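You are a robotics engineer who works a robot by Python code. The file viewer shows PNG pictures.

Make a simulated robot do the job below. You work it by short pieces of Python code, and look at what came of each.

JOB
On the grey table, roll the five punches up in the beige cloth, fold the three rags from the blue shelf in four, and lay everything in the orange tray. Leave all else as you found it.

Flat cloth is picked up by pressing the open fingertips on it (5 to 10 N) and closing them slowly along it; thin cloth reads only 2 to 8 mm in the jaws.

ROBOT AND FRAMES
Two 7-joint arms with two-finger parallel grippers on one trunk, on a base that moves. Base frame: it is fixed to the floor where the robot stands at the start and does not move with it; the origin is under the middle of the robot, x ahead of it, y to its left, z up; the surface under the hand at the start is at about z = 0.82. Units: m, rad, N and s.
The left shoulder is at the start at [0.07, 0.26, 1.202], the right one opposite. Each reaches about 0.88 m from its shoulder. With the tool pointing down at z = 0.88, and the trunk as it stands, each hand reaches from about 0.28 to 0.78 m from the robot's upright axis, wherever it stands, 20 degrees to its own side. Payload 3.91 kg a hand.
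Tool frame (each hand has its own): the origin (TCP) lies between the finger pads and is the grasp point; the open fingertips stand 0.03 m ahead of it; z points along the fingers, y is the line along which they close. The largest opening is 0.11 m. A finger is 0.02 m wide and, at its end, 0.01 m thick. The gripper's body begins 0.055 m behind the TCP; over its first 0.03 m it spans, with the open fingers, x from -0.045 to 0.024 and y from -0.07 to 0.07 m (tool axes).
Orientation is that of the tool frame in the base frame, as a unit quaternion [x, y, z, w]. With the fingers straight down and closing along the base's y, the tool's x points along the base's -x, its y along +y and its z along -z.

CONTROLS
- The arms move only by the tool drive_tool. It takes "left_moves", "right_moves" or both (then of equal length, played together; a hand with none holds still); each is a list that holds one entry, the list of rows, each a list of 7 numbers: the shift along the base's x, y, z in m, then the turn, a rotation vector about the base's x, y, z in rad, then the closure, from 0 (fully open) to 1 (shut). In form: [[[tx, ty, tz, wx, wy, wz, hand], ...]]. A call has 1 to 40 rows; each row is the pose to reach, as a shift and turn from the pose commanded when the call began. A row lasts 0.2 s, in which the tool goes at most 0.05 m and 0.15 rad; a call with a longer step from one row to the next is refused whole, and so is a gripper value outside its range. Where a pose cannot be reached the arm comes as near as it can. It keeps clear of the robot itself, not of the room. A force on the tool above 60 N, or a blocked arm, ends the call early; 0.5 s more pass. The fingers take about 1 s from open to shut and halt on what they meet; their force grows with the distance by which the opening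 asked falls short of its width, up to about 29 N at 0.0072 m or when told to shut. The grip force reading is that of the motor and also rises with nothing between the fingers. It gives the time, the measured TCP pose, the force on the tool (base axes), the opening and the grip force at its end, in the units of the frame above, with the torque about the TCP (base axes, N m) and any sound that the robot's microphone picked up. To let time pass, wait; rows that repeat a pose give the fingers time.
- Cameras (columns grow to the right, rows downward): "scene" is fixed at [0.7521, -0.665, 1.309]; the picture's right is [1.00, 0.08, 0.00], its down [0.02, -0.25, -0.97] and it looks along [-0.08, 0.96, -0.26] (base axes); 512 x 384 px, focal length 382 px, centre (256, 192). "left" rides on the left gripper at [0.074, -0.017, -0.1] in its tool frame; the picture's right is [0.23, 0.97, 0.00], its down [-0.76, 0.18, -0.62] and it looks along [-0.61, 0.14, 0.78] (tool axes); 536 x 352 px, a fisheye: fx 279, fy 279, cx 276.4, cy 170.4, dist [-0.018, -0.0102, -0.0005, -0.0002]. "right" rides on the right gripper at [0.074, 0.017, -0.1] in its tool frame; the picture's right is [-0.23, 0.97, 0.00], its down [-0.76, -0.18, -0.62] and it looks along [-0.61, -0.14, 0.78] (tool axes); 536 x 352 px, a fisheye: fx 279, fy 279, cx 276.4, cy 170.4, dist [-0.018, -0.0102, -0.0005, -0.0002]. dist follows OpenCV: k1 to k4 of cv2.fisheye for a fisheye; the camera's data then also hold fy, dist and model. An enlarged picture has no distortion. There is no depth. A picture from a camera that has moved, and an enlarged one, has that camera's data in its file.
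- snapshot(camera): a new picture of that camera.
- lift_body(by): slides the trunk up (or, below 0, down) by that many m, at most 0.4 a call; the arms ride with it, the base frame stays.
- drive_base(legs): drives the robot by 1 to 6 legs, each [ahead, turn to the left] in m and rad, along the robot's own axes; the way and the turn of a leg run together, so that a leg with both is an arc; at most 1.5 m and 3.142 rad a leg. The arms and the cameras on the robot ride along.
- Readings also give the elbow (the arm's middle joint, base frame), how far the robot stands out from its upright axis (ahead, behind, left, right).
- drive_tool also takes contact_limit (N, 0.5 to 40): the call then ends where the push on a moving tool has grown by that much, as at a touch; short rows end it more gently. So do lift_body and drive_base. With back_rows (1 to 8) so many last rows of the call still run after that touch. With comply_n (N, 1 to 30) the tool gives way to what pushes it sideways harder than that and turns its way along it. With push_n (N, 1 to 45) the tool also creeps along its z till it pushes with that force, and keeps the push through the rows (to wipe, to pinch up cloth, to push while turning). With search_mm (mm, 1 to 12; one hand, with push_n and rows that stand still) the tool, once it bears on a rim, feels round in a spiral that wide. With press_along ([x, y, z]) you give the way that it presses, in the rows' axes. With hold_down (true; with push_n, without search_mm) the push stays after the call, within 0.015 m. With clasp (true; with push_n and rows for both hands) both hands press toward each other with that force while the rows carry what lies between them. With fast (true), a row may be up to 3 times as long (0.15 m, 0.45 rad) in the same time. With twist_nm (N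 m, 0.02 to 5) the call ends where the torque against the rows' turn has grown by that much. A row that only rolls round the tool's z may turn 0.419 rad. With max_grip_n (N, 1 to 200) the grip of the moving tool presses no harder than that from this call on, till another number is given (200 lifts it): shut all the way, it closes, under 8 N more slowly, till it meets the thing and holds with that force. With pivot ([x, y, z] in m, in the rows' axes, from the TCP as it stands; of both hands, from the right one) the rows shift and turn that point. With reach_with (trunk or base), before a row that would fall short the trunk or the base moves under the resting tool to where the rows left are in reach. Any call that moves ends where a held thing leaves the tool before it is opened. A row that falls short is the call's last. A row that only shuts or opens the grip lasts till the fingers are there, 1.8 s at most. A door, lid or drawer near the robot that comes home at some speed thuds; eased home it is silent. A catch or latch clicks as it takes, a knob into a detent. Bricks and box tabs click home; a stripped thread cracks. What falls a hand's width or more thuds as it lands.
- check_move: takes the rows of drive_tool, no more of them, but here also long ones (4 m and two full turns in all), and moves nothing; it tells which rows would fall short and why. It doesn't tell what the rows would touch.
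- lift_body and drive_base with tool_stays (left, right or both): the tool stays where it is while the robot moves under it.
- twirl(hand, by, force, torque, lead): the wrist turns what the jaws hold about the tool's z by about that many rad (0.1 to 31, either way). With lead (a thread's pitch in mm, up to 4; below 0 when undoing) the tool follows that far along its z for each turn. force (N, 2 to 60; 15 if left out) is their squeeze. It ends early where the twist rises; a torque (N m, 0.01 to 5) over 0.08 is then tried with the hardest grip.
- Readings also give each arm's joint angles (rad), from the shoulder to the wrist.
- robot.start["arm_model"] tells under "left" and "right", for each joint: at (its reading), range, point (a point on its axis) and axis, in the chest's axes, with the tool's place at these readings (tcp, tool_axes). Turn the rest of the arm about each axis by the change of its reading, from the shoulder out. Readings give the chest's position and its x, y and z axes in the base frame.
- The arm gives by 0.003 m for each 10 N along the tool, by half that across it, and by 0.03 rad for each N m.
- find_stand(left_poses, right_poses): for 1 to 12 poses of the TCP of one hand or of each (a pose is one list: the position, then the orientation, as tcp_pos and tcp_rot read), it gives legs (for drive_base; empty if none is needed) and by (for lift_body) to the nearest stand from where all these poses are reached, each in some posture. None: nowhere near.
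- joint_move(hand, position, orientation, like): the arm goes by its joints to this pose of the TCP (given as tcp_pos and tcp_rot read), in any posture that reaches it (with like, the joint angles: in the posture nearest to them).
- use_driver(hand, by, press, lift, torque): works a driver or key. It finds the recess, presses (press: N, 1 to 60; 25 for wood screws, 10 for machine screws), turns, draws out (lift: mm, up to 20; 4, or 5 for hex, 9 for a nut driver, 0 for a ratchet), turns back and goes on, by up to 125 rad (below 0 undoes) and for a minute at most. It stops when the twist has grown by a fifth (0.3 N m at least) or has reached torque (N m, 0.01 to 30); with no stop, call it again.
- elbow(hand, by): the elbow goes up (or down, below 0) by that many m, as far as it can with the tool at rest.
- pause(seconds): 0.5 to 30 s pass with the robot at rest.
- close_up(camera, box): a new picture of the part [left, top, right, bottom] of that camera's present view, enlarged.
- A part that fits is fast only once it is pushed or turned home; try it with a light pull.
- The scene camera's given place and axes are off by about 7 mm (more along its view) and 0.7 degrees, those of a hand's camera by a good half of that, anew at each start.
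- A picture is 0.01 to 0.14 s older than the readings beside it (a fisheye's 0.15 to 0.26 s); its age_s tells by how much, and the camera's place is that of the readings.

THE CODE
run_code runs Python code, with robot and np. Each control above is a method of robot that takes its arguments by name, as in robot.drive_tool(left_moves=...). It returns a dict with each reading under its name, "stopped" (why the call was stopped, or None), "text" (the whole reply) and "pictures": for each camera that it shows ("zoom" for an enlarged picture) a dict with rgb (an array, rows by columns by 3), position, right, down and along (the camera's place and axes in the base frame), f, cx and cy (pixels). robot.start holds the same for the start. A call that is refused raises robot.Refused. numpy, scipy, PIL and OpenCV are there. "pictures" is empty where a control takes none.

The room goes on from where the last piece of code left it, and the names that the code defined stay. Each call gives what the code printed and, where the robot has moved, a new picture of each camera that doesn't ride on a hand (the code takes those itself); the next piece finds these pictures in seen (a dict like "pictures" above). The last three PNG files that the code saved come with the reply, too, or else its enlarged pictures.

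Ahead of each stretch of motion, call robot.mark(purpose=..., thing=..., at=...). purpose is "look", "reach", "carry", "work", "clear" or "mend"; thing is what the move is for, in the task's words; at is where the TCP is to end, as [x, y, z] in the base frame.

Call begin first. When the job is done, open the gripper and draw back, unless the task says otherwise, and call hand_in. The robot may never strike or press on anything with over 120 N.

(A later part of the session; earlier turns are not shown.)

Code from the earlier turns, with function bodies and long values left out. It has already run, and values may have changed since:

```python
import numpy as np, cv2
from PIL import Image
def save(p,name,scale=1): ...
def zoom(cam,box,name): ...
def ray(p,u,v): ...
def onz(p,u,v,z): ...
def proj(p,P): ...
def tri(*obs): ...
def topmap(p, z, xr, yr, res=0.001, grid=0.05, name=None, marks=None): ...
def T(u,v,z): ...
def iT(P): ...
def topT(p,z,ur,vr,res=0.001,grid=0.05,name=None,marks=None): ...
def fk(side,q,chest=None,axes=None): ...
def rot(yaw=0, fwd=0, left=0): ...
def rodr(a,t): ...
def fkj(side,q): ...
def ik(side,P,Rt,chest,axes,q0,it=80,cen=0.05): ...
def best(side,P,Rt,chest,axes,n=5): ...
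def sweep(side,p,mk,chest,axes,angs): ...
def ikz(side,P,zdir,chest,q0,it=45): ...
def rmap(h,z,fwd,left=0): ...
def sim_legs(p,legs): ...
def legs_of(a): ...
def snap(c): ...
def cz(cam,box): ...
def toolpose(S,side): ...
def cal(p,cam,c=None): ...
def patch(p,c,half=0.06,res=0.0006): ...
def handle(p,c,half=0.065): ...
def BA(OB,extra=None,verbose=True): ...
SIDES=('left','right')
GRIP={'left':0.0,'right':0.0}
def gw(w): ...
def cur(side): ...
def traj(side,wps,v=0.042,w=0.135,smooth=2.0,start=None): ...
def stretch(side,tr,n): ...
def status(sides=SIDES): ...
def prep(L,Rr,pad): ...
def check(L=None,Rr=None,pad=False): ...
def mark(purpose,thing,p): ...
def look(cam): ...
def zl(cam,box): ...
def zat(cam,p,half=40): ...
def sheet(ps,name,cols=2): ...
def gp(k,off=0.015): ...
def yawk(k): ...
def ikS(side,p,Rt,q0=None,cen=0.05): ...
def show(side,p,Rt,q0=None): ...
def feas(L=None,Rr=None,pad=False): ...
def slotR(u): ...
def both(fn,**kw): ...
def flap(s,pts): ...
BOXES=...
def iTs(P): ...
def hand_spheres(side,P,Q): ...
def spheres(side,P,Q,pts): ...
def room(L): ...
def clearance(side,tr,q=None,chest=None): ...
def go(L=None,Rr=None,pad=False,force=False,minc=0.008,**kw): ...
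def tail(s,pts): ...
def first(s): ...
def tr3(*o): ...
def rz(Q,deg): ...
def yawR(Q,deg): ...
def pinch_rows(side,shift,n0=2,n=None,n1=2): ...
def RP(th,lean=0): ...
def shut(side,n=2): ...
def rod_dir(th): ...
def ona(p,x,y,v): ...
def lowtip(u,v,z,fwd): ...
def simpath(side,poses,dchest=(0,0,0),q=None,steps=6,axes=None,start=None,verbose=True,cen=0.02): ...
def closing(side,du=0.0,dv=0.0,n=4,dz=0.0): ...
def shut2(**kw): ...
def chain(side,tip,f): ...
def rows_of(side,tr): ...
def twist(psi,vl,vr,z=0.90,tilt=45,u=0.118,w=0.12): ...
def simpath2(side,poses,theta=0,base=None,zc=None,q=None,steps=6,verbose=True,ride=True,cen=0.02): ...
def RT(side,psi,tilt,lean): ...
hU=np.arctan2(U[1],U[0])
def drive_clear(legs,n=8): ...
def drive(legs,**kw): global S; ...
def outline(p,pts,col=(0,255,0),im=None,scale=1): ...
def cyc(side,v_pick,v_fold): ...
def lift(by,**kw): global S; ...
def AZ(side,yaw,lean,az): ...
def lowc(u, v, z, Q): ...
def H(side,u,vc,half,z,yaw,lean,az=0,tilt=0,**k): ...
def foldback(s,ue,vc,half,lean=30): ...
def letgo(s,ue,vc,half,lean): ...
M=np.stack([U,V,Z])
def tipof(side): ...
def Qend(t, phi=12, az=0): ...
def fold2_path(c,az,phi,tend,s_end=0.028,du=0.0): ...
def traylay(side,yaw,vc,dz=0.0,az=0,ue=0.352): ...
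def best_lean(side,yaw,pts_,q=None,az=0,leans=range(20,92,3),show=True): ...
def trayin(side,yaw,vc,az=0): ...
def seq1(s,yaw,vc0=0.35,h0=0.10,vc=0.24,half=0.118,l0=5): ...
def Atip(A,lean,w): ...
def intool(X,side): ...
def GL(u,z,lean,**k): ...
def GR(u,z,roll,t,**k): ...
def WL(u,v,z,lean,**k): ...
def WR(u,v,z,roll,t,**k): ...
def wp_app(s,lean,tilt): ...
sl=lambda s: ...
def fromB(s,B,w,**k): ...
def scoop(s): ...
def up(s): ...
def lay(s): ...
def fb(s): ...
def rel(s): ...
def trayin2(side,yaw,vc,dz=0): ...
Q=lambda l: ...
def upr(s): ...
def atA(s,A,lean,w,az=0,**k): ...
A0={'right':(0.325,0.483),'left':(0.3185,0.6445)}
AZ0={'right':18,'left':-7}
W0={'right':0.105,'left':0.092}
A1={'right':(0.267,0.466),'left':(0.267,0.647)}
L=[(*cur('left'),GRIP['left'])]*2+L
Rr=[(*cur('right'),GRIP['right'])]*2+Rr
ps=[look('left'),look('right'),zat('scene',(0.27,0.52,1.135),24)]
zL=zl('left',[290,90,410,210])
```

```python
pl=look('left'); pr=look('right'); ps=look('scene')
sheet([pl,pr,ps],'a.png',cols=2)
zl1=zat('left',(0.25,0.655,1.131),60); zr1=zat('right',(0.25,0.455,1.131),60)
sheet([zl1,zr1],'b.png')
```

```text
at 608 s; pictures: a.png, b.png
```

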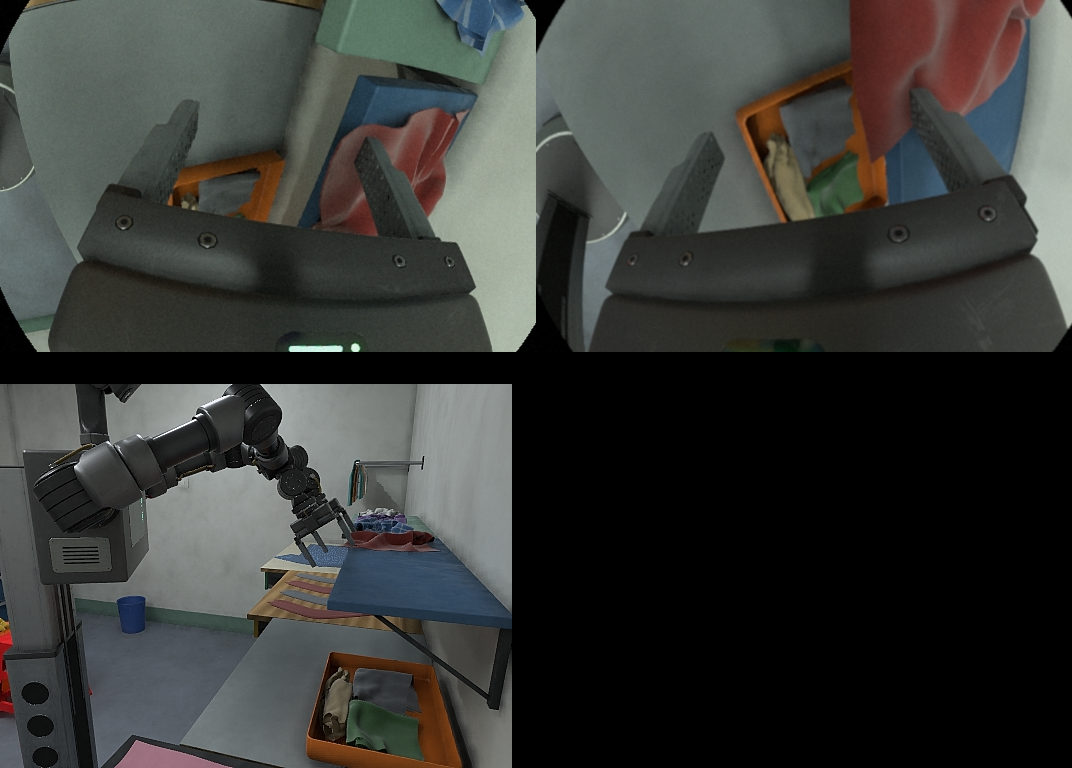

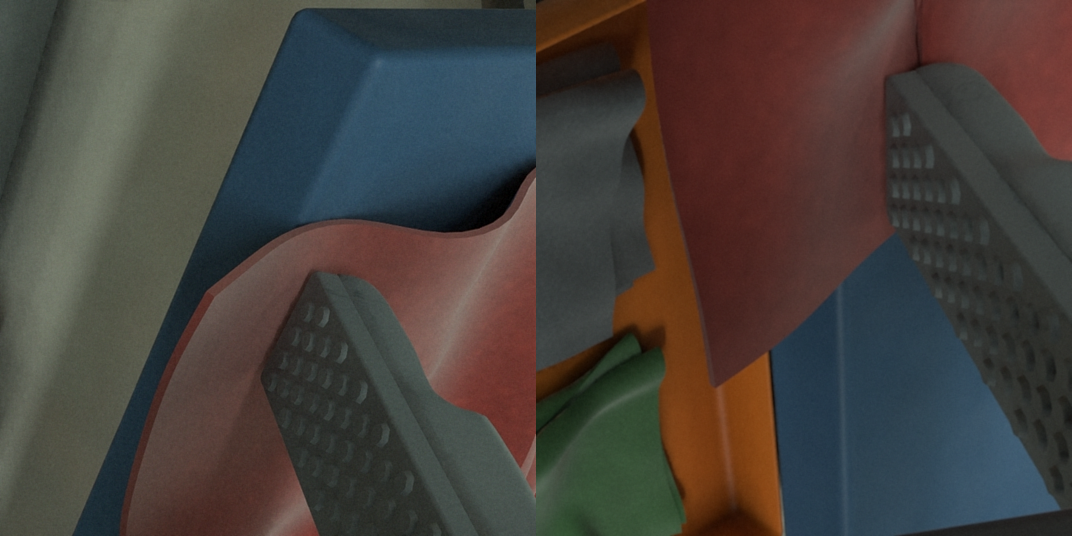

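```python
vA={'left':0.647,'right':0.466}
zA={'left':1.1316,'right':1.132}
w0={'left':0.092,'right':0.106}
def piv(s):
    return [atA(s,(0.267,vA[s],zA[s]),41,w0[s]*0.72,n=2),atA(s,(0.2665,vA[s],zA[s]),49,w0[s]*0.45,n=2),atA(s,(0.265,vA[s],zA[s]),55,0.024,n=2.5)]
L,Rr=both(piv,smooth=1.0)
print(len(L),len(Rr),feas(L,Rr,True))
for s,t in (('left',L),('right',Rr)):
    c=clearance(s,t); print(s,[ (round(x[0],3),x[1],x[2]) for x in c][::2])
print(BOXES)
```

```text
8 8 (True, 'every row is in reach')
left [(0.063, 'body', 'green shelf'), (0.06, 'body', 'green shelf'), (0.057, 'body', 'green shelf'), (0.057, 'body', 'green shelf')]
right [(0.08, 'body', 'blue shelf'), (0.079, 'body', 'blue shelf'), (0.079, 'body', 'blue shelf'), (0.079, 'body', 'blue shelf')]
{'blue shelf': ((0.258, 0.0, 1.108), (0.53, 0.69, 1.13)), 'green shelf': ((0.222, 0.7, 1.113), (0.53, 1.5, 1.137)), 'wall': ((0.51, -2, 0), (1, 3, 3)), 'table': ((0.0, 0.0, 0.7), (0.52, 0.7, 0.82)), 'left table': ((-0.1, 0.7, 0.7), (0.52, 1.5, 0.822)), 'right table': ((-0.1, -0.7, 0.7), (0.52, 0.0, 0.824)), 'tray front': ((0.232, 0.025, 0.82), (0.238, 0.385, 0.877)), 'tray left': ((0.232, 0.379, 0.82), (0.495, 0.385, 0.877)), 'tray right': ((0.232, 0.025, 0.82), (0.495, 0.031, 0.877)), 'tray back': ((0.488, 0.025, 0.82), (0.495, 0.385, 0.877)), 'roll': ((0.245, 0.08, 0.82), (0.305, 0.33, 0.862))}
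at 608 s; pictures: scene
```

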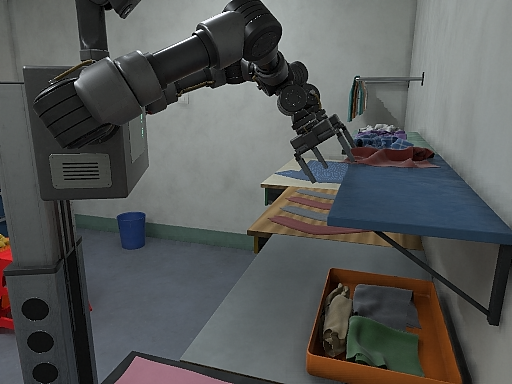

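```python
mark('reach','red rag front corners',(0.245,0.556,1.137))
go(L,Rr,pad=True)
status()
pl=look('left'); pr=look('right')
zl1=zat('left',(0.255,0.655,1.128),55); zr1=zat('right',(0.255,0.455,1.128),55)
sheet([pl,pr,zl1,zr1],'a.png')
```

```text
>> ["left joints allow a turn about the tool's z of: [3.84, -3.316]", "right joints allow a turn about the tool's z of: [4.014, -0.698]"]
t 610.4 8 rows
left tcp [0.2329 0.6468 1.1384] tip [0.2575 0.6469 1.1211] z [ 0.82  0.   -0.58] F [-0.   0.5  2.3] w 0.0239 gf 1.2 q [1.86, 0.5, -1.97, 1.62, -0.54, -0.36, 0.62] elb [-0.17  0.77  1.36]
right tcp [0.2325 0.4657 1.1399] tip [0.257  0.4657 1.1227] z [ 0.82 -0.   -0.57] F [-2.   0.5  4.2] w 0.0239 gf 1.5 q [2.08, -0.31, -2.25, 1.44, -1.33, -0.22, -0.99] elb [0.04 0.28 1.42]
left tcp [0.2329 0.6468 1.1384] tip [0.2575 0.6469 1.1211] z [ 0.82  0.   -0.58] F [-0.   0.5  2.3] w 0.0239 gf 1.2 q [1.86, 0.5, -1.97, 1.62, -0.54, -0.36, 0.62] elb [-0.17  0.77  1.36]
right tcp [0.2325 0.4657 1.1399] tip [0.257  0.4657 1.1227] z [ 0.82 -0.   -0.57] F [-2.   0.5  4.2] w 0.0239 gf 1.5 q [2.08, -0.31, -2.25, 1.44, -1.33, -0.22, -0.99] elb [0.04 0.28 1.42]
at 610 s; pictures: scene, a.png
```

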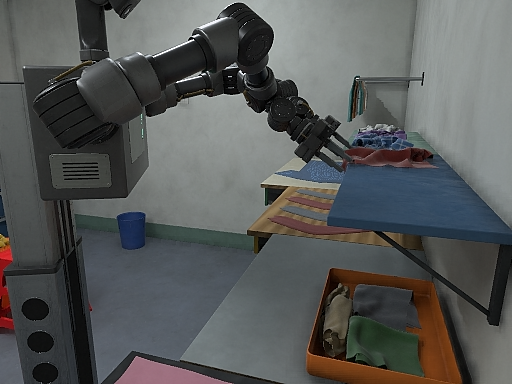

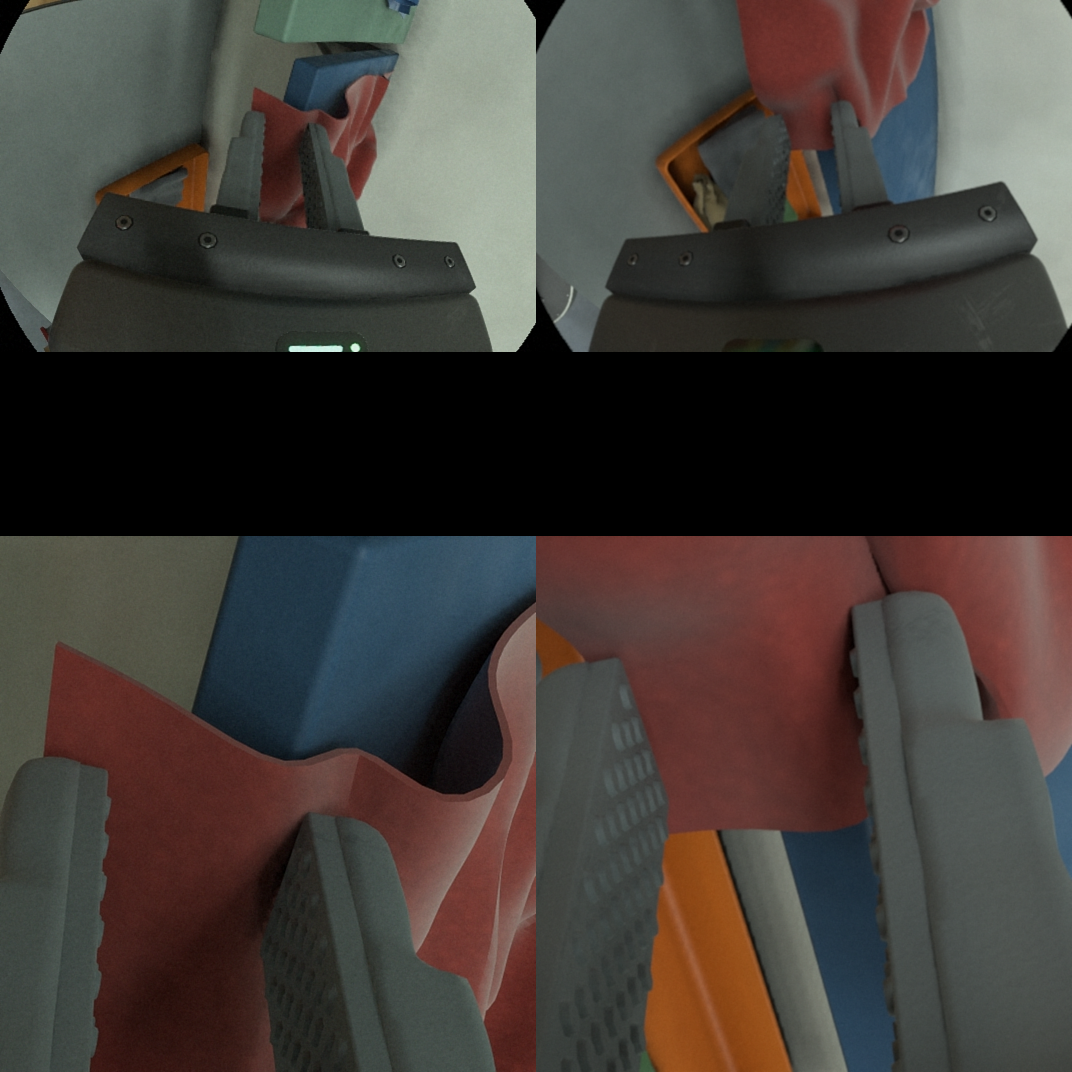

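```python
zs=zat('scene',(0.255,0.46,1.125),24)
save(zs,'a.png',2)
zl2=zat('left',(0.255,0.655,1.118),80); zr2=zat('right',(0.255,0.47,1.118),80)
def mk(p,pts,col=(0,255,0)):
    im=p['rgb'].copy()
    for X in pts:
        c=proj(p,T(*X)); cv2.drawMarker(im,(int(round(c[0])),int(round(c[1]))),col,cv2.MARKER_CROSS,8,1)
    return im
ptsL=[(0.258,v,z) for v in (0.62,0.637,0.657,0.67,0.69) for z in (1.13,1.108)]
ptsR=[(0.258,v,z) for v in (0.43,0.447,0.456,0.476,0.5) for z in (1.13,1.108)]
sheet([mk(zl2,ptsL),mk(zr2,ptsR)],'b.png')
for v in (0.655,0.66,0.665,0.67): print('L corner',ona(zl1,58,645-536,v),'bend',ona(zl1,290,762-536,v))
for v in (0.44,0.447,0.455): print('R side edge',ona(zr1,670-536,832-536,v),ona(zr1,780-536,828-536,v),ona(zr1,860-536,822-536,v))
```

```text
L corner [0.2705 0.655  1.0862] bend [0.2714 0.655  1.1224]
L corner [0.2602 0.66   1.0933] bend [0.261  0.66   1.1267]
L corner [0.2499 0.665  1.1004] bend [0.2507 0.665  1.131 ]
L corner [0.2397 0.67   1.1074] bend [0.2403 0.67   1.1352]
R side edge [0.2626 0.44   1.0964] [0.268  0.44   1.1113] [0.2723 0.44   1.1213]
R side edge [0.2554 0.447  1.1047] [0.2604 0.447  1.1186] [0.2644 0.447  1.1277]
R side edge [0.2472 0.455  1.1142] [0.2518 0.455  1.1268] [0.2554 0.455  1.1352]
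at 610 s; pictures: a.png, b.png
```

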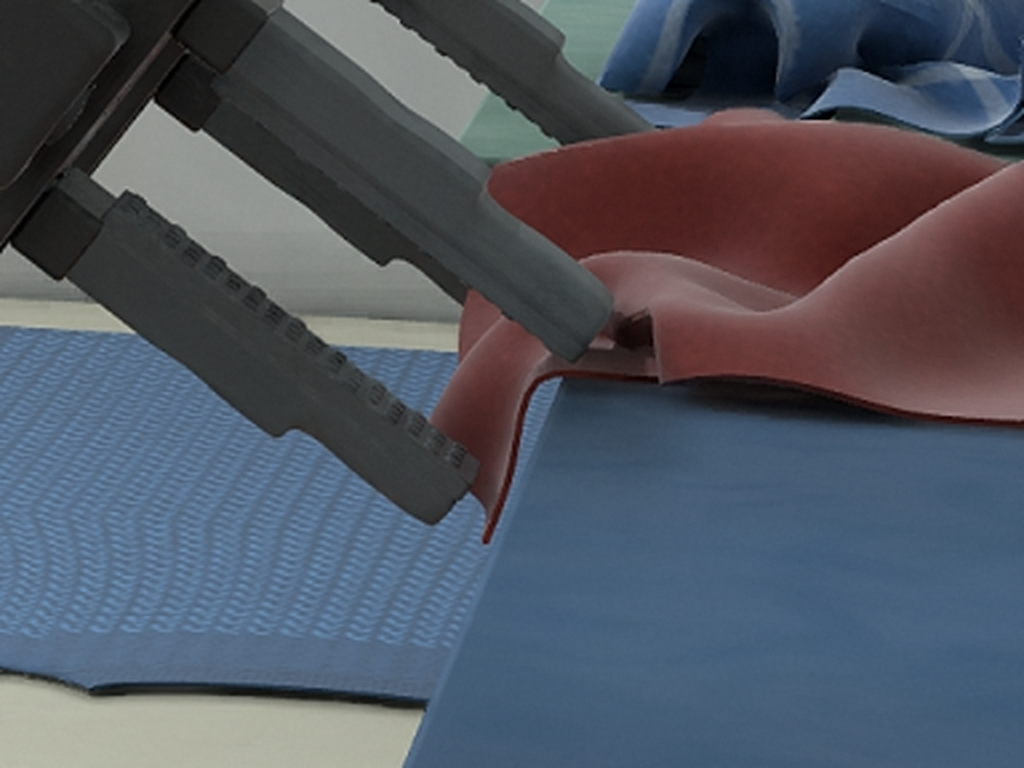

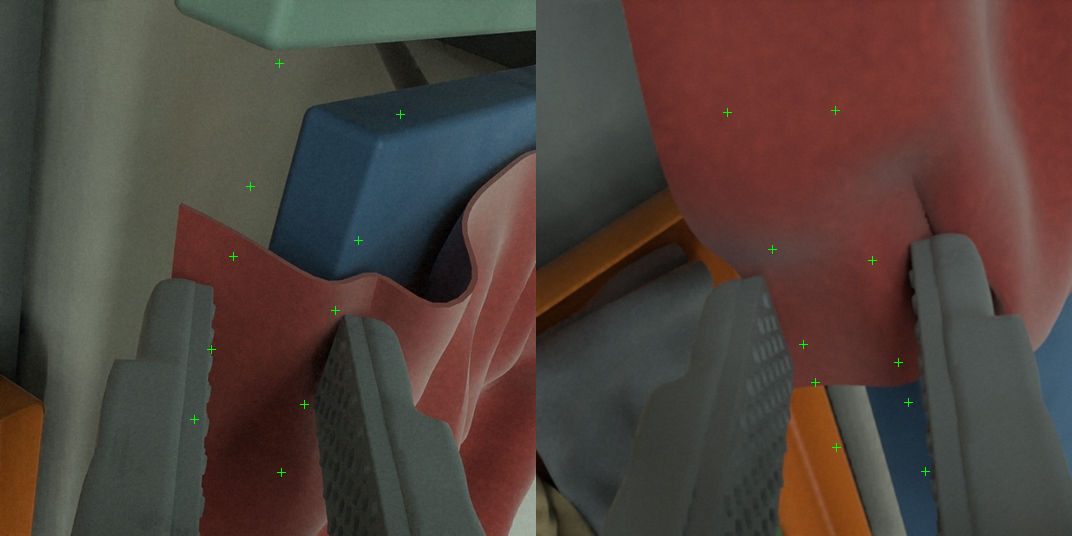

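```python
uA={'left':0.2725,'right':0.274}
def st(s): return [atA(s,(uA[s],vA[s],zA[s]-0.0003),57,0.046,n=7)]
L,Rr=both(st,smooth=1.0)
mark('mend','red rag front corners',(0.236,0.556,1.13))
go(L,Rr,pad=True)
pl=look('left'); pr=look('right')
zl1=zat('left',(0.255,0.655,1.12),70); zr1=zat('right',(0.255,0.46,1.12),70)
sheet([zl1,zr1],'b.png')
zs=zat('scene',(0.255,0.46,1.125),24)
save(zs,'a.png',2)
```

```text
>> ["left joints allow a turn about the tool's z of: [3.84, -4.189]", "right joints allow a turn about the tool's z of: [4.014, -0.524]"]
t 612.3 8 rows
left tcp [0.2347 0.6466 1.1286] tip [0.2598 0.6466 1.1121] z [ 0.84  0.   -0.55] F [0.8 0.2 2.9] w 0.0449 gf 1.4 q [1.83, 0.51, -1.99, 1.63, -0.48, -0.4, 0.58] elb [-0.17  0.77  1.35]
right tcp [0.2356 0.4661 1.1301] tip [0.2608 0.4662 1.1139] z [ 0.84  0.01 -0.54] F [-2.4 -0.7  6.3] w 0.0447 gf 1.6 q [2.06, -0.32, -2.28, 1.44, -1.34, -0.26, -0.96] elb [0.04 0.28 1.42]
at 612 s; pictures: scene, b.png, a.png
```

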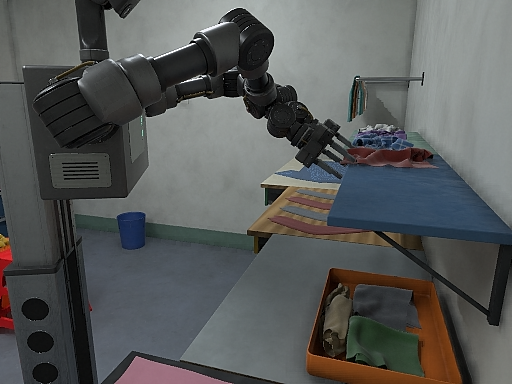

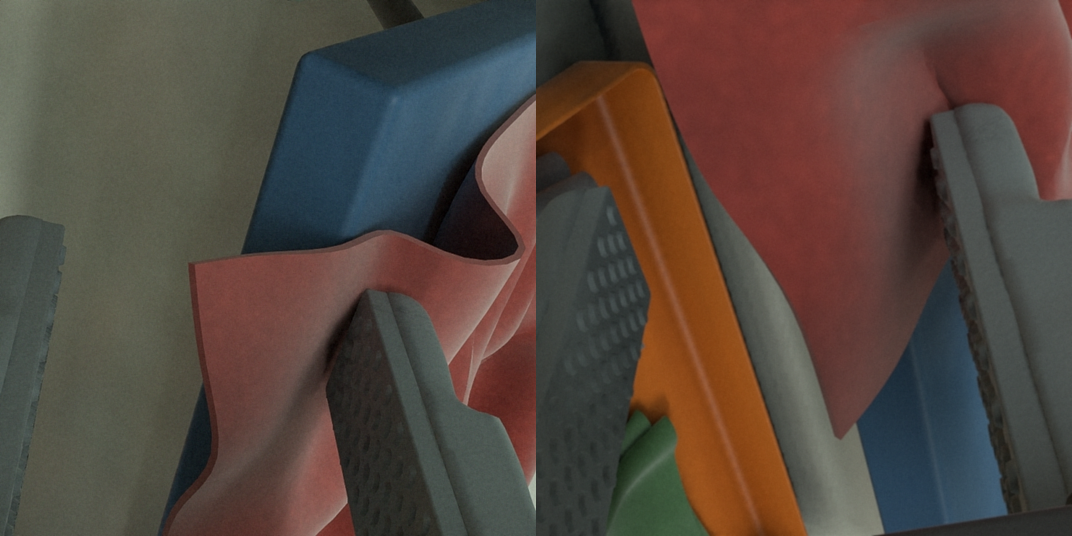

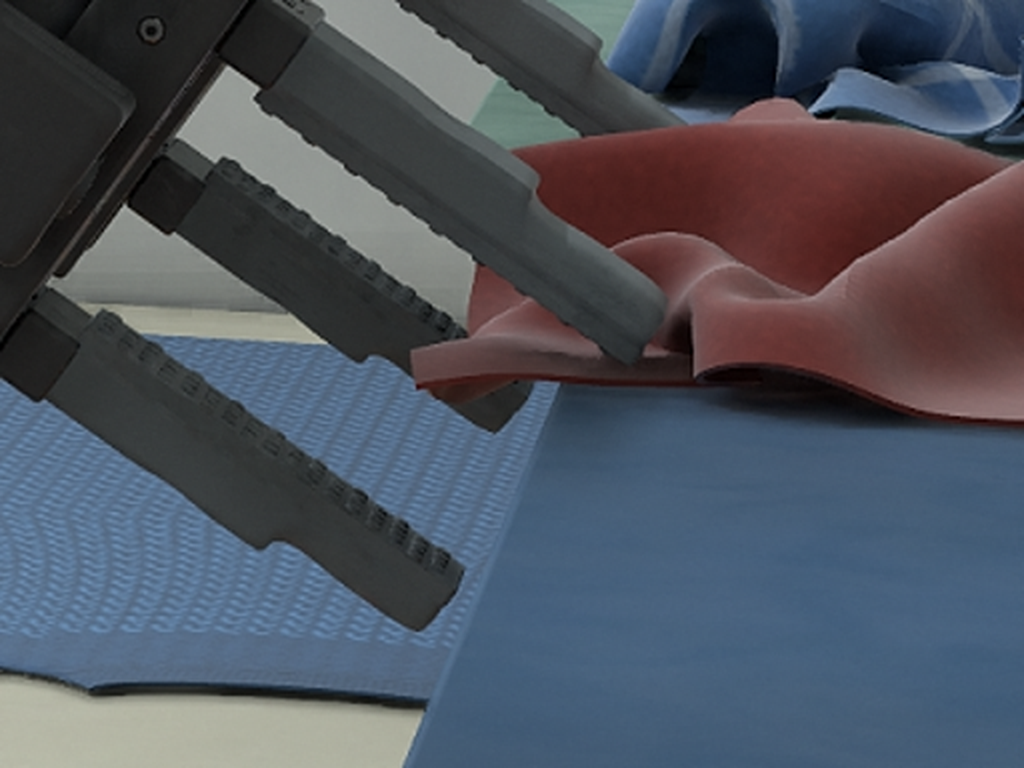

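```python
print('L corner',np.round(iT(onz(zl1,190,262,1.131)),4),'R corner',np.round(iT(onz(zr1,838-536,437,1.131)),4))
du={'left':-0.0035,'right':0.0}
def st(s): return [atA(s,(0.272+du[s],vA[s],zA[s]+0.001),55,0.024,n=4),
                   dict(tip=(0.2615+du[s],vA[s],1.132),R=rot(-90 if s=='left' else 270,55),g=gw(0.014),n=3)]
L,Rr=both(st,smooth=1.0)
mark('reach','red rag front corners',(0.236,0.556,1.149))
go(L,Rr,pad=True)
pl=look('left'); pr=look('right')
zl1=zat('left',(0.255,0.655,1.13),60); zr1=zat('right',(0.255,0.46,1.13),60)
sheet([zl1,zr1],'b.png')
zs=zat('scene',(0.255,0.46,1.125),24)
save(zs,'a.png',2)
```

```text
L corner [0.209  0.6797 1.131 ] R corner [0.2403 0.4461 1.131 ]
  >> ["left joints allow a turn about the tool's z of: [3.84, -3.142]", "right joints allow a turn about the tool's z of: [4.014, -0.698]"]
t 614.9 8 rows
left tcp [0.2343 0.6476 1.147 ] tip [0.2588 0.6476 1.1297] z [ 0.82 -0.   -0.58] F [ 0.1 -0.3  0. ] w 0.013 gf 0.7 q [1.87, 0.5, -1.96, 1.61, -0.56, -0.35, 0.62] elb [-0.18  0.77  1.36]
right tcp [0.2369 0.4665 1.1486] tip [0.2614 0.4665 1.1313] z [ 0.82  0.   -0.58] F [-1.2 -0.1  1. ] w 0.0149 gf 0.2 q [2.1, -0.3, -2.24, 1.43, -1.33, -0.21, -1.03] elb [0.04 0.27 1.43]
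at 615 s; pictures: scene, b.png, a.png
```

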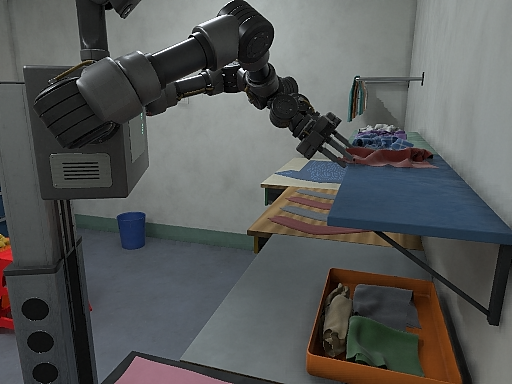

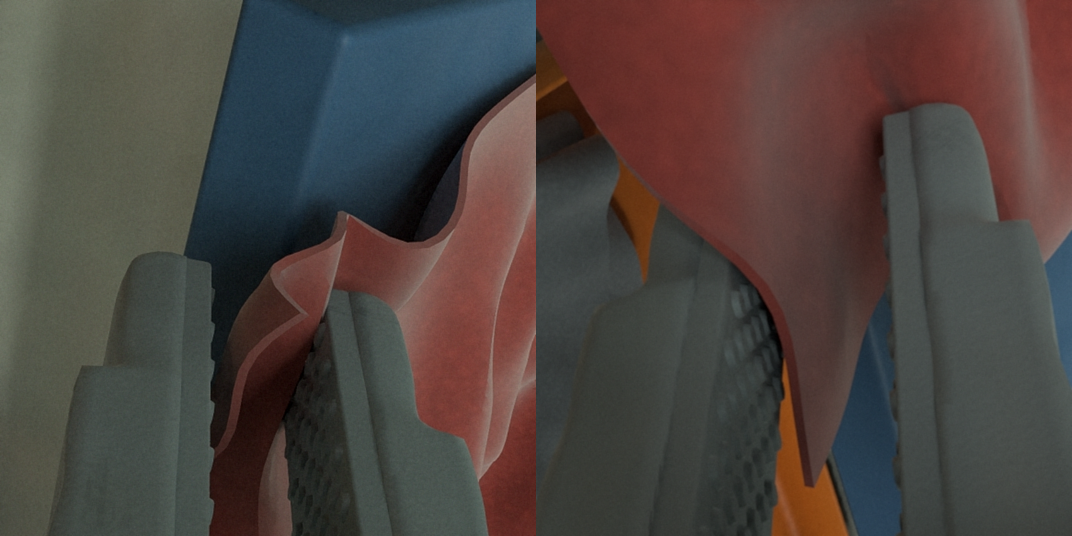

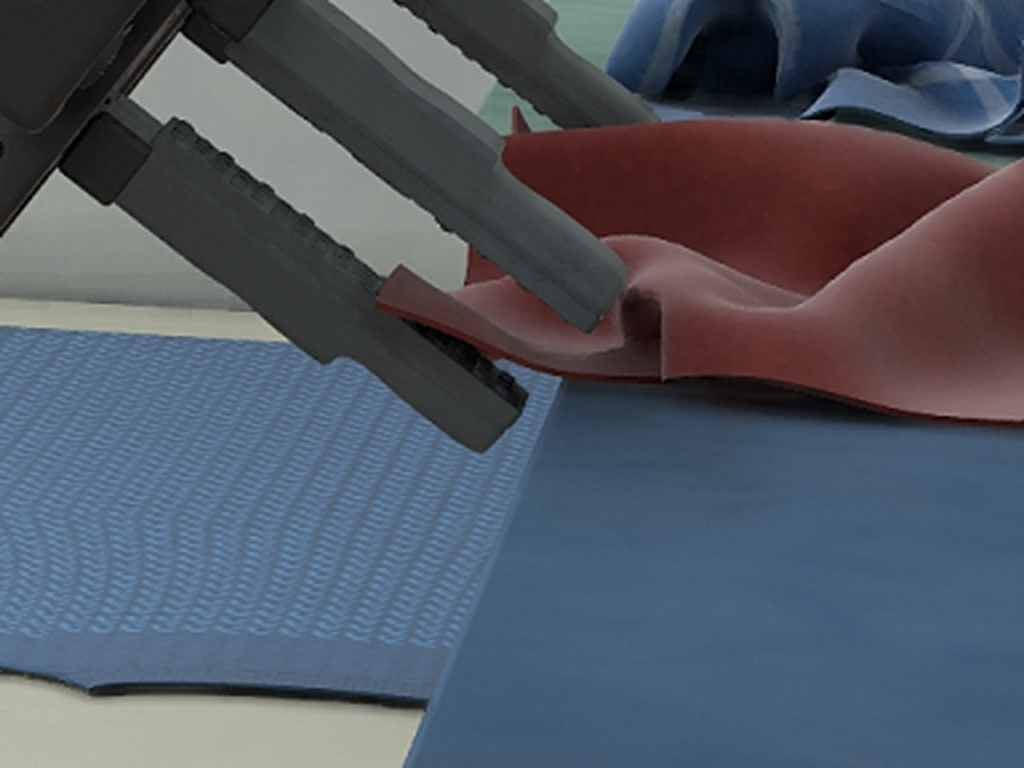

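```python
rows={}
for s in SIDES:
    P,Q=cur(s); rows[s]=[(P+np.array([0,0,0.002]),Q,1.0)]
go(rows['left'],rows['right'])
pl=look('left'); pr=look('right')
zl1=zat('left',(0.255,0.655,1.13),60); zr1=zat('right',(0.255,0.46,1.13),60)
sheet([zl1,zr1],'b.png')
```

```text
>> ["left joints allow a turn about the tool's z of: [3.84, -3.142]", "right joints allow a turn about the tool's z of: [4.014, -0.698]"]
t 615.9 1 rows
left tcp [0.2336 0.6471 1.1499] tip [0.2581 0.647  1.1326] z [ 0.82 -0.   -0.58] F [0.3 0.1 0.3] w 0.0029 gf 13.7 q [1.88, 0.5, -1.96, 1.62, -0.56, -0.35, 0.62] elb [-0.18  0.77  1.36]
right tcp [0.2369 0.4659 1.1528] tip [0.2615 0.4659 1.1356] z [ 0.82  0.   -0.57] F [-1.4  0.1  6.9] w 0.0021 gf 29.2 q [2.1, -0.3, -2.24, 1.44, -1.33, -0.21, -1.03] elb [0.04 0.27 1.43]
at 616 s; pictures: scene, b.png
```

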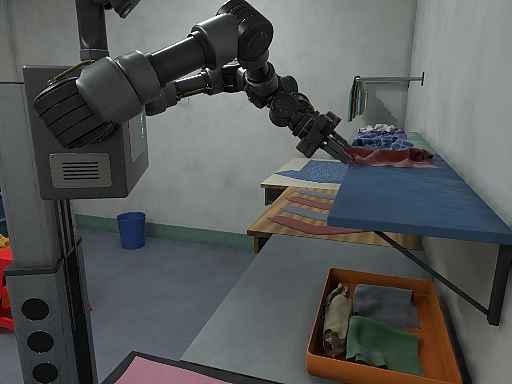

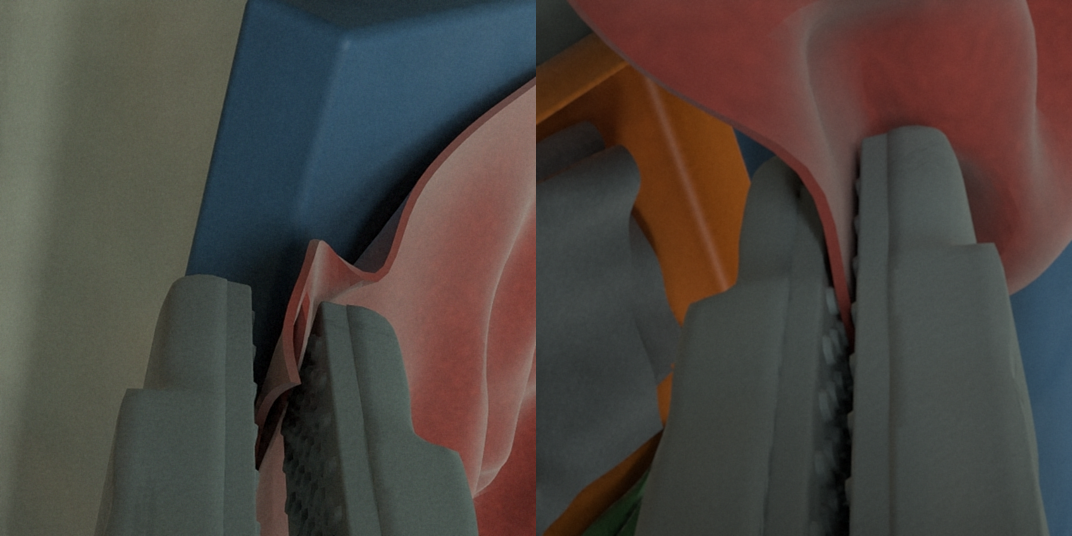

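```python
r=robot.snapshot(camera='left'); print({k:v for k,v in r.items() if 'grip' in k}); print(r['text'][:600])
zl1=zat('left',(0.255,0.655,1.13),50); zr1=zat('right',(0.255,0.46,1.13),50)
sheet([zl1,zr1],'b.png')
pl=look('left'); pr=look('right'); sheet([pl,pr],'a.png')
```

```text
{}
taken
at 616 s; pictures: b.png, a.png
```

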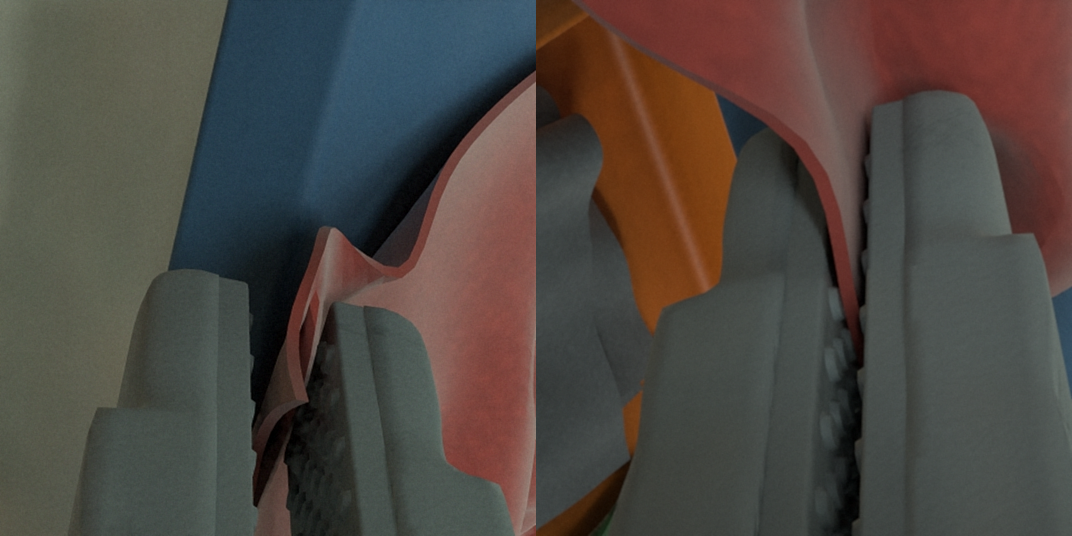

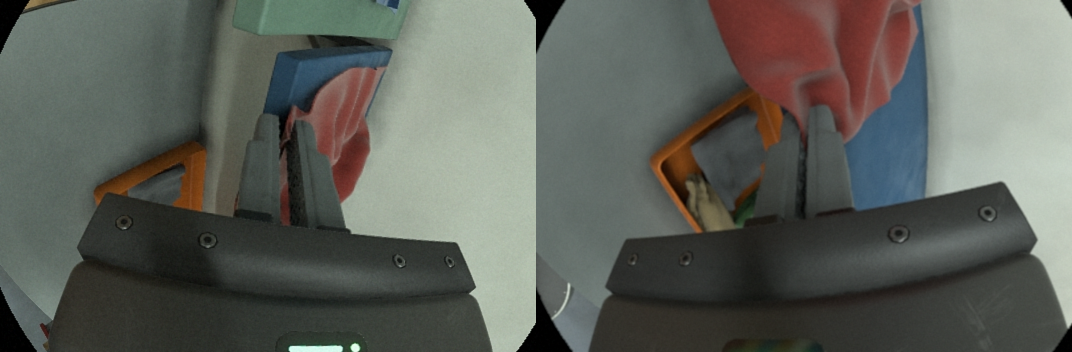

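```python
S=robot.pause(seconds=0.5); print(S['t']); status()
zl1=zat('left',(0.255,0.655,1.13),50); zr1=zat('right',(0.255,0.46,1.13),50)
sheet([zl1,zr1],'b.png')
```

```text
616.4
left tcp [0.2336 0.6471 1.1498] tip [0.2581 0.647  1.1325] z [ 0.82 -0.   -0.58] F [ 0.3 -0.   0.4] w 0.0029 gf 13.7 q [1.88, 0.5, -1.96, 1.62, -0.56, -0.35, 0.62] elb [-0.18  0.77  1.36]
right tcp [0.2368 0.4658 1.1528] tip [0.2615 0.4658 1.1357] z [ 0.82 -0.   -0.57] F [-1.2 -0.1  6.7] w 0.0021 gf 29.0 q [2.1, -0.3, -2.24, 1.44, -1.33, -0.21, -1.03] elb [0.03 0.27 1.43]
at 616 s; pictures: scene, b.png
```

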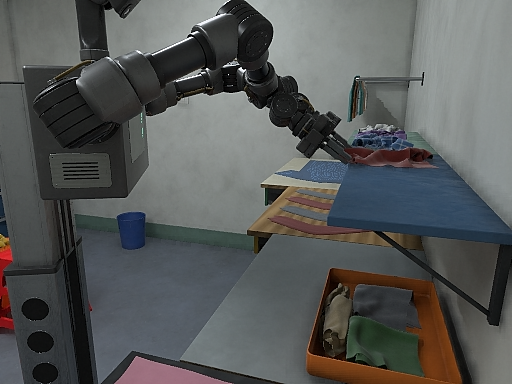

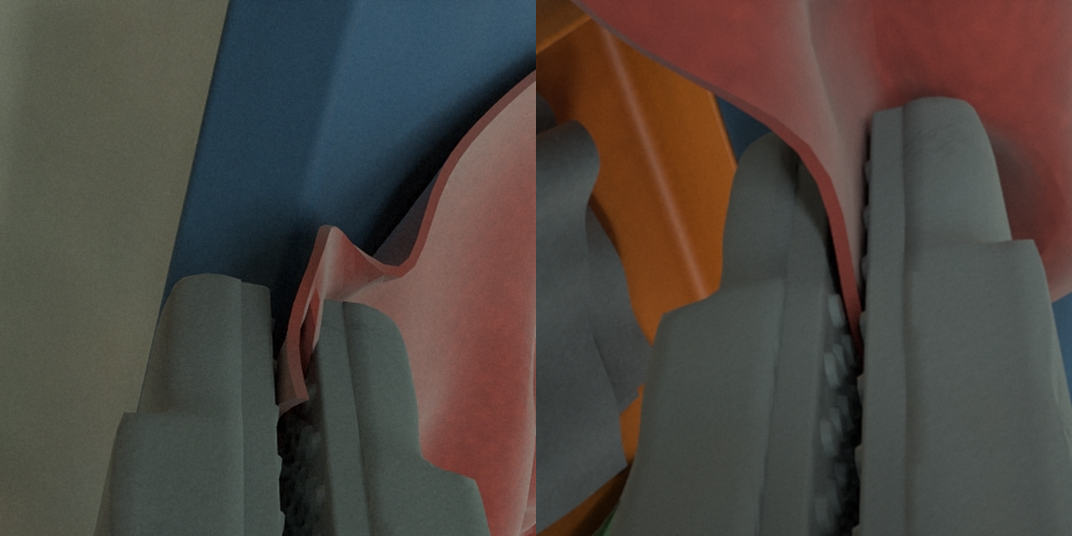

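```python
def HL(s,u,vc,half,z,lean,az=0,**k):
    sg=1 if s=='left' else -1
    return dict(tip=(u,vc+sg*half,z),R=yawR(rot(-90 if s=='left' else 270,lean),az),**k)
L,Rr=both(lambda s:[HL(s,0.25,0.552,0.094,1.185,48,v=0.016)],smooth=1.5)
mark('carry','red rag',(0.23,0.55,1.2))
go(L,Rr,pad=True)
pl=look('left'); pr=look('right')
zl1=zat('left',iT(tipof('left')),60); zr1=zat('right',iT(tipof('right')),60)
sheet([zl1,zr1],'b.png'); sheet([pl,pr],'a.png')
```

```text
>> ["left joints allow a turn about the tool's z of: [4.014, -2.618]", "right joints allow a turn about the tool's z of: [4.189, -1.396]"]
t 617.8 5 rows
left tcp [0.2283 0.6469 1.2049] tip [0.2505 0.6468 1.1847] z [ 0.74 -0.   -0.67] F [-0.   0.1 -0.3] w 0.0029 gf 14.0 q [2.01, 0.45, -1.94, 1.54, -0.76, -0.13, 0.7] elb [-0.18  0.75  1.41]
right tcp [0.2278 0.4579 1.2046] tip [0.2502 0.4578 1.1847] z [ 0.75 -0.   -0.66] F [-1.2  0.   1.2] w 0.0021 gf 28.8 q [2.21, -0.22, -2.14, 1.44, -1.34, -0.04, -1.14] elb [0.03 0.24 1.47]
at 618 s; pictures: scene, b.png, a.png
```

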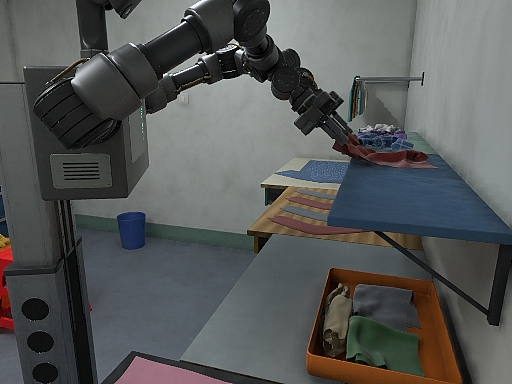

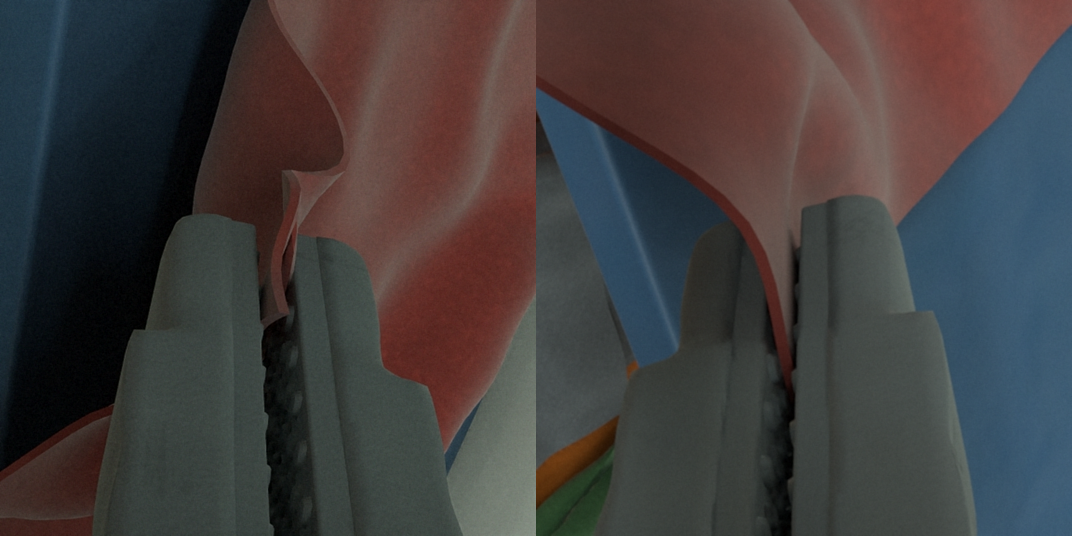

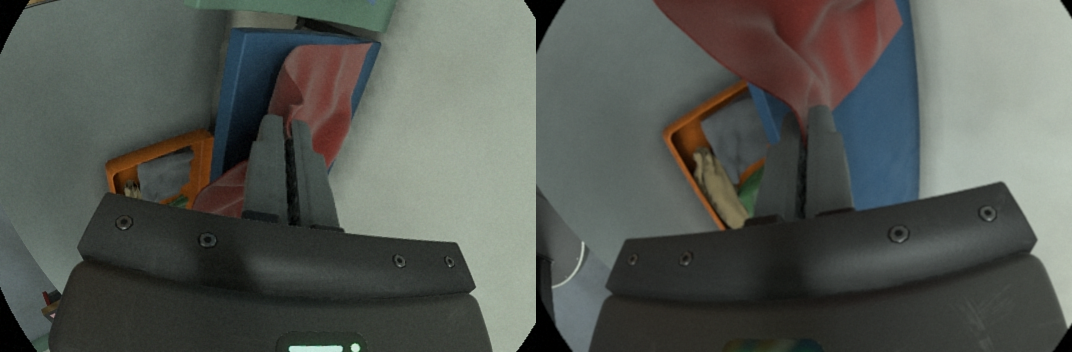

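```python
def HC(s,uc,vc,half,z,lean,az=0,**k):
    sg=1 if s=='left' else -1; a=np.radians(az)
    return dict(tip=(uc-sg*half*np.sin(a),vc+sg*half*np.cos(a),z),R=yawR(rot(-90 if s=='left' else 270,lean),az),**k)
x,y,h=S['robot x, y, heading']; b=iT(np.array([x,y,0])); hd=np.degrees(h-hU); print(b,hd)
ah=0.45; cu,cv=b[0]+ah*np.cos(np.radians(hd)),b[1]+ah*np.sin(np.radians(hd))+0.015
def lift(s): return [HC(s,0.235,0.54,0.108,1.27,38,0,v=0.028),HC(s,0.18,0.51,0.116,1.325,28,8,v=0.028),HC(s,0.10,0.46,0.117,1.31,16,19,v=0.026),HC(s,cu,cv,0.117,1.25,6,hd,v=0.022)]
L,Rr=both(lift,smooth=2.5)
print(len(L),len(Rr),feas(L,Rr,True))
for s,t in (('left',L),('right',Rr)):
    c=clearance(s,t); print(s,min(c,key=lambda a:a[0]))
n=min(len(L),len(Rr))
print([round(np.linalg.norm((L[i][0]+0.03*L[i][1][:,2])-(Rr[i][0]+0.03*Rr[i][1][:,2])),3) for i in range(n)])
```

```text
[-0.36905493  0.22125431  0.        ] 25.020733508495855
18 15 (True, 'every row is in reach')
left (0.10534896502415464, 'body', 'green shelf')
right (0.13006353148391034, 'body', 'blue shelf')
[np.float64(0.191), np.float64(0.196), np.float64(0.203), np.float64(0.211), np.float64(0.218), np.float64(0.225), np.float64(0.232), np.float64(0.238), np.float64(0.244), np.float64(0.246), np.float64(0.247), np.float64(0.246), np.float64(0.245), np.float64(0.243), np.float64(0.239)]
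at 618 s; pictures: scene
```

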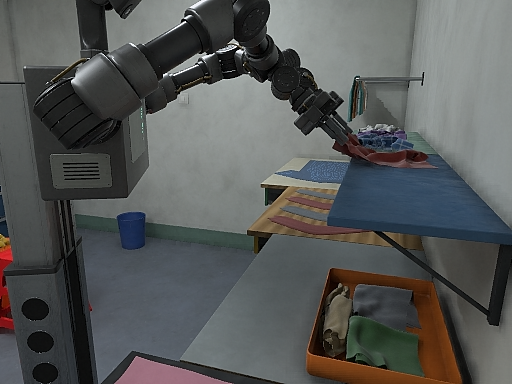

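```python
def lift(s): return [HC(s,0.235,0.54,0.106,1.27,38,0,n=4),HC(s,0.18,0.51,0.114,1.325,28,8,n=4),HC(s,0.10,0.46,0.116,1.31,16,19,n=5),HC(s,cu,cv,0.116,1.25,6,hd,n=5)]
L,Rr=both(lift,smooth=2.5)
print(len(L),len(Rr))
print([float(round(np.linalg.norm((L[i][0]+0.03*L[i][1][:,2])-(Rr[i][0]+0.03*Rr[i][1][:,2])),3)) for i in range(len(L))])
mark('carry','red rag',(cu,cv,1.28))
go(L,Rr,pad=True)
print(drive_clear([[0,-np.radians(hd)]]))
pl=look('left'); pr=look('right'); sheet([pl,pr],'a.png')
zl1=zat('left',iT(tipof('left')),60); zr1=zat('right',iT(tipof('right')),60)
sheet([zl1,zr1],'b.png')
```

```text
21 21
[0.19, 0.194, 0.199, 0.204, 0.21, 0.214, 0.218, 0.222, 0.225, 0.228, 0.228, 0.229, 0.23, 0.231, 0.232, 0.232, 0.232, 0.232, 0.232, 0.232, 0.232]
  >> ["left joints allow a turn about the tool's z of: [4.712, -1.396]", "right joints allow a turn about the tool's z of: [4.538, -1.571]"]
t 622.6 21 rows
left tcp [-0.0135  0.5299  1.2793] tip [-0.0106  0.5312  1.2495] z [ 0.09  0.04 -0.99] F [ 0.4 -0.2 -0.3] w 0.0027 gf 13.9 q [2.5, 0.32, -1.93, 1.93, -1.21, 0.7, 1.61] elb [-0.24  0.67  1.56]
right tcp [0.0847 0.32   1.2799] tip [0.0874 0.3214 1.2501] z [ 0.09  0.04 -0.99] F [-0.5  0.2  0.7] w 0.0021 gf 29.0 q [2.49, 0.25, -1.92, 1.89, -1.19, 0.71, -1.51] elb [0.05 0.06 1.56]
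[(0.233, 'body', 'blue shelf', array([-0.369,  0.221]), np.float64(-0.0))]
at 625 s; pictures: scene, a.png, b.png
```

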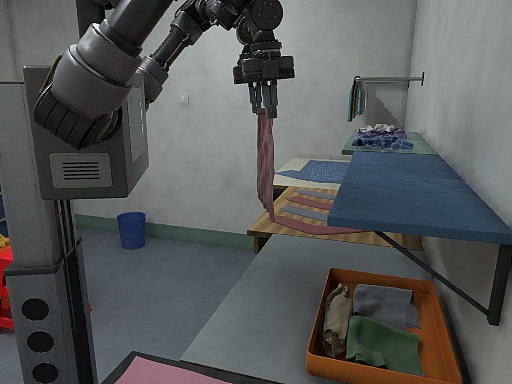

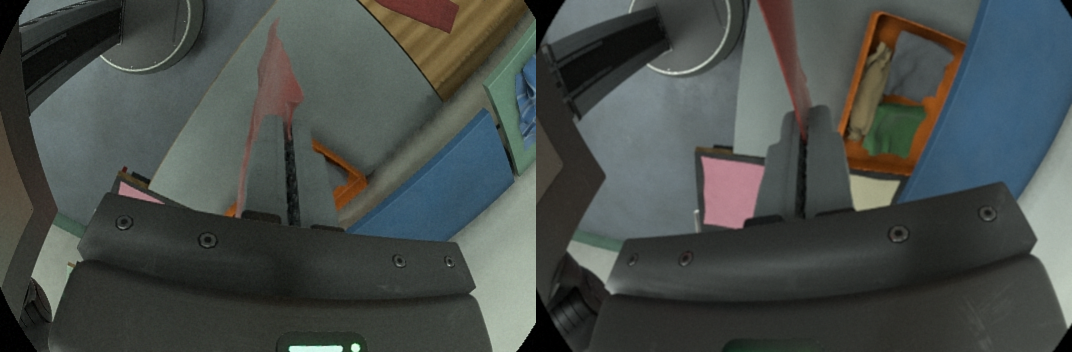

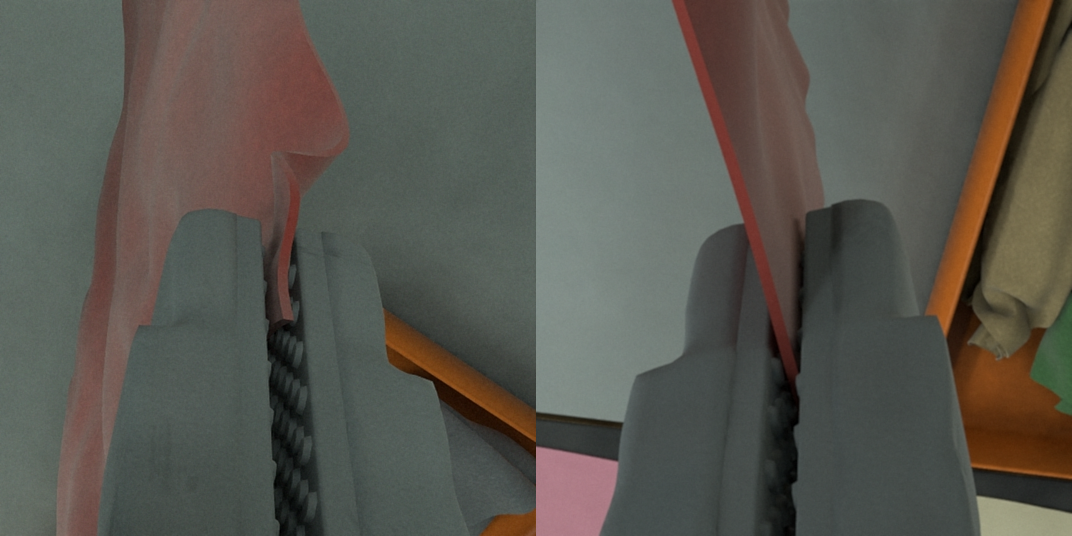

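```python
mark('carry','red rag',(0.085,0.235,1.28))
drive([[0,-np.radians(hd)]])
pl=look('left'); pr=look('right'); sheet([pl,pr],'a.png')
zs=zat('scene',(0.085,0.235,1.12),85); save(zs,'b.png',1.6)
```

```text
t 627.1 base [-0.367  0.226] -0.1 None
left tcp [0.0821 0.3522 1.2794] tip [0.0853 0.3522 1.2496] z [ 0.11 -0.   -0.99] F [ 0.3 -0.6 -0.7] w 0.0027 gf 13.4 q [2.5, 0.32, -1.93, 1.93, -1.21, 0.7, 1.61] elb [-0.07  0.57  1.56]
right tcp [0.0841 0.1201 1.2794] tip [0.0872 0.1202 1.2496] z [ 0.1   0.   -0.99] F [-0.4  0.3  0.7] w 0.0021 gf 28.9 q [2.49, 0.25, -1.92, 1.89, -1.19, 0.71, -1.51] elb [-0.06 -0.1   1.56]
at 628 s; pictures: scene, a.png, b.png
```

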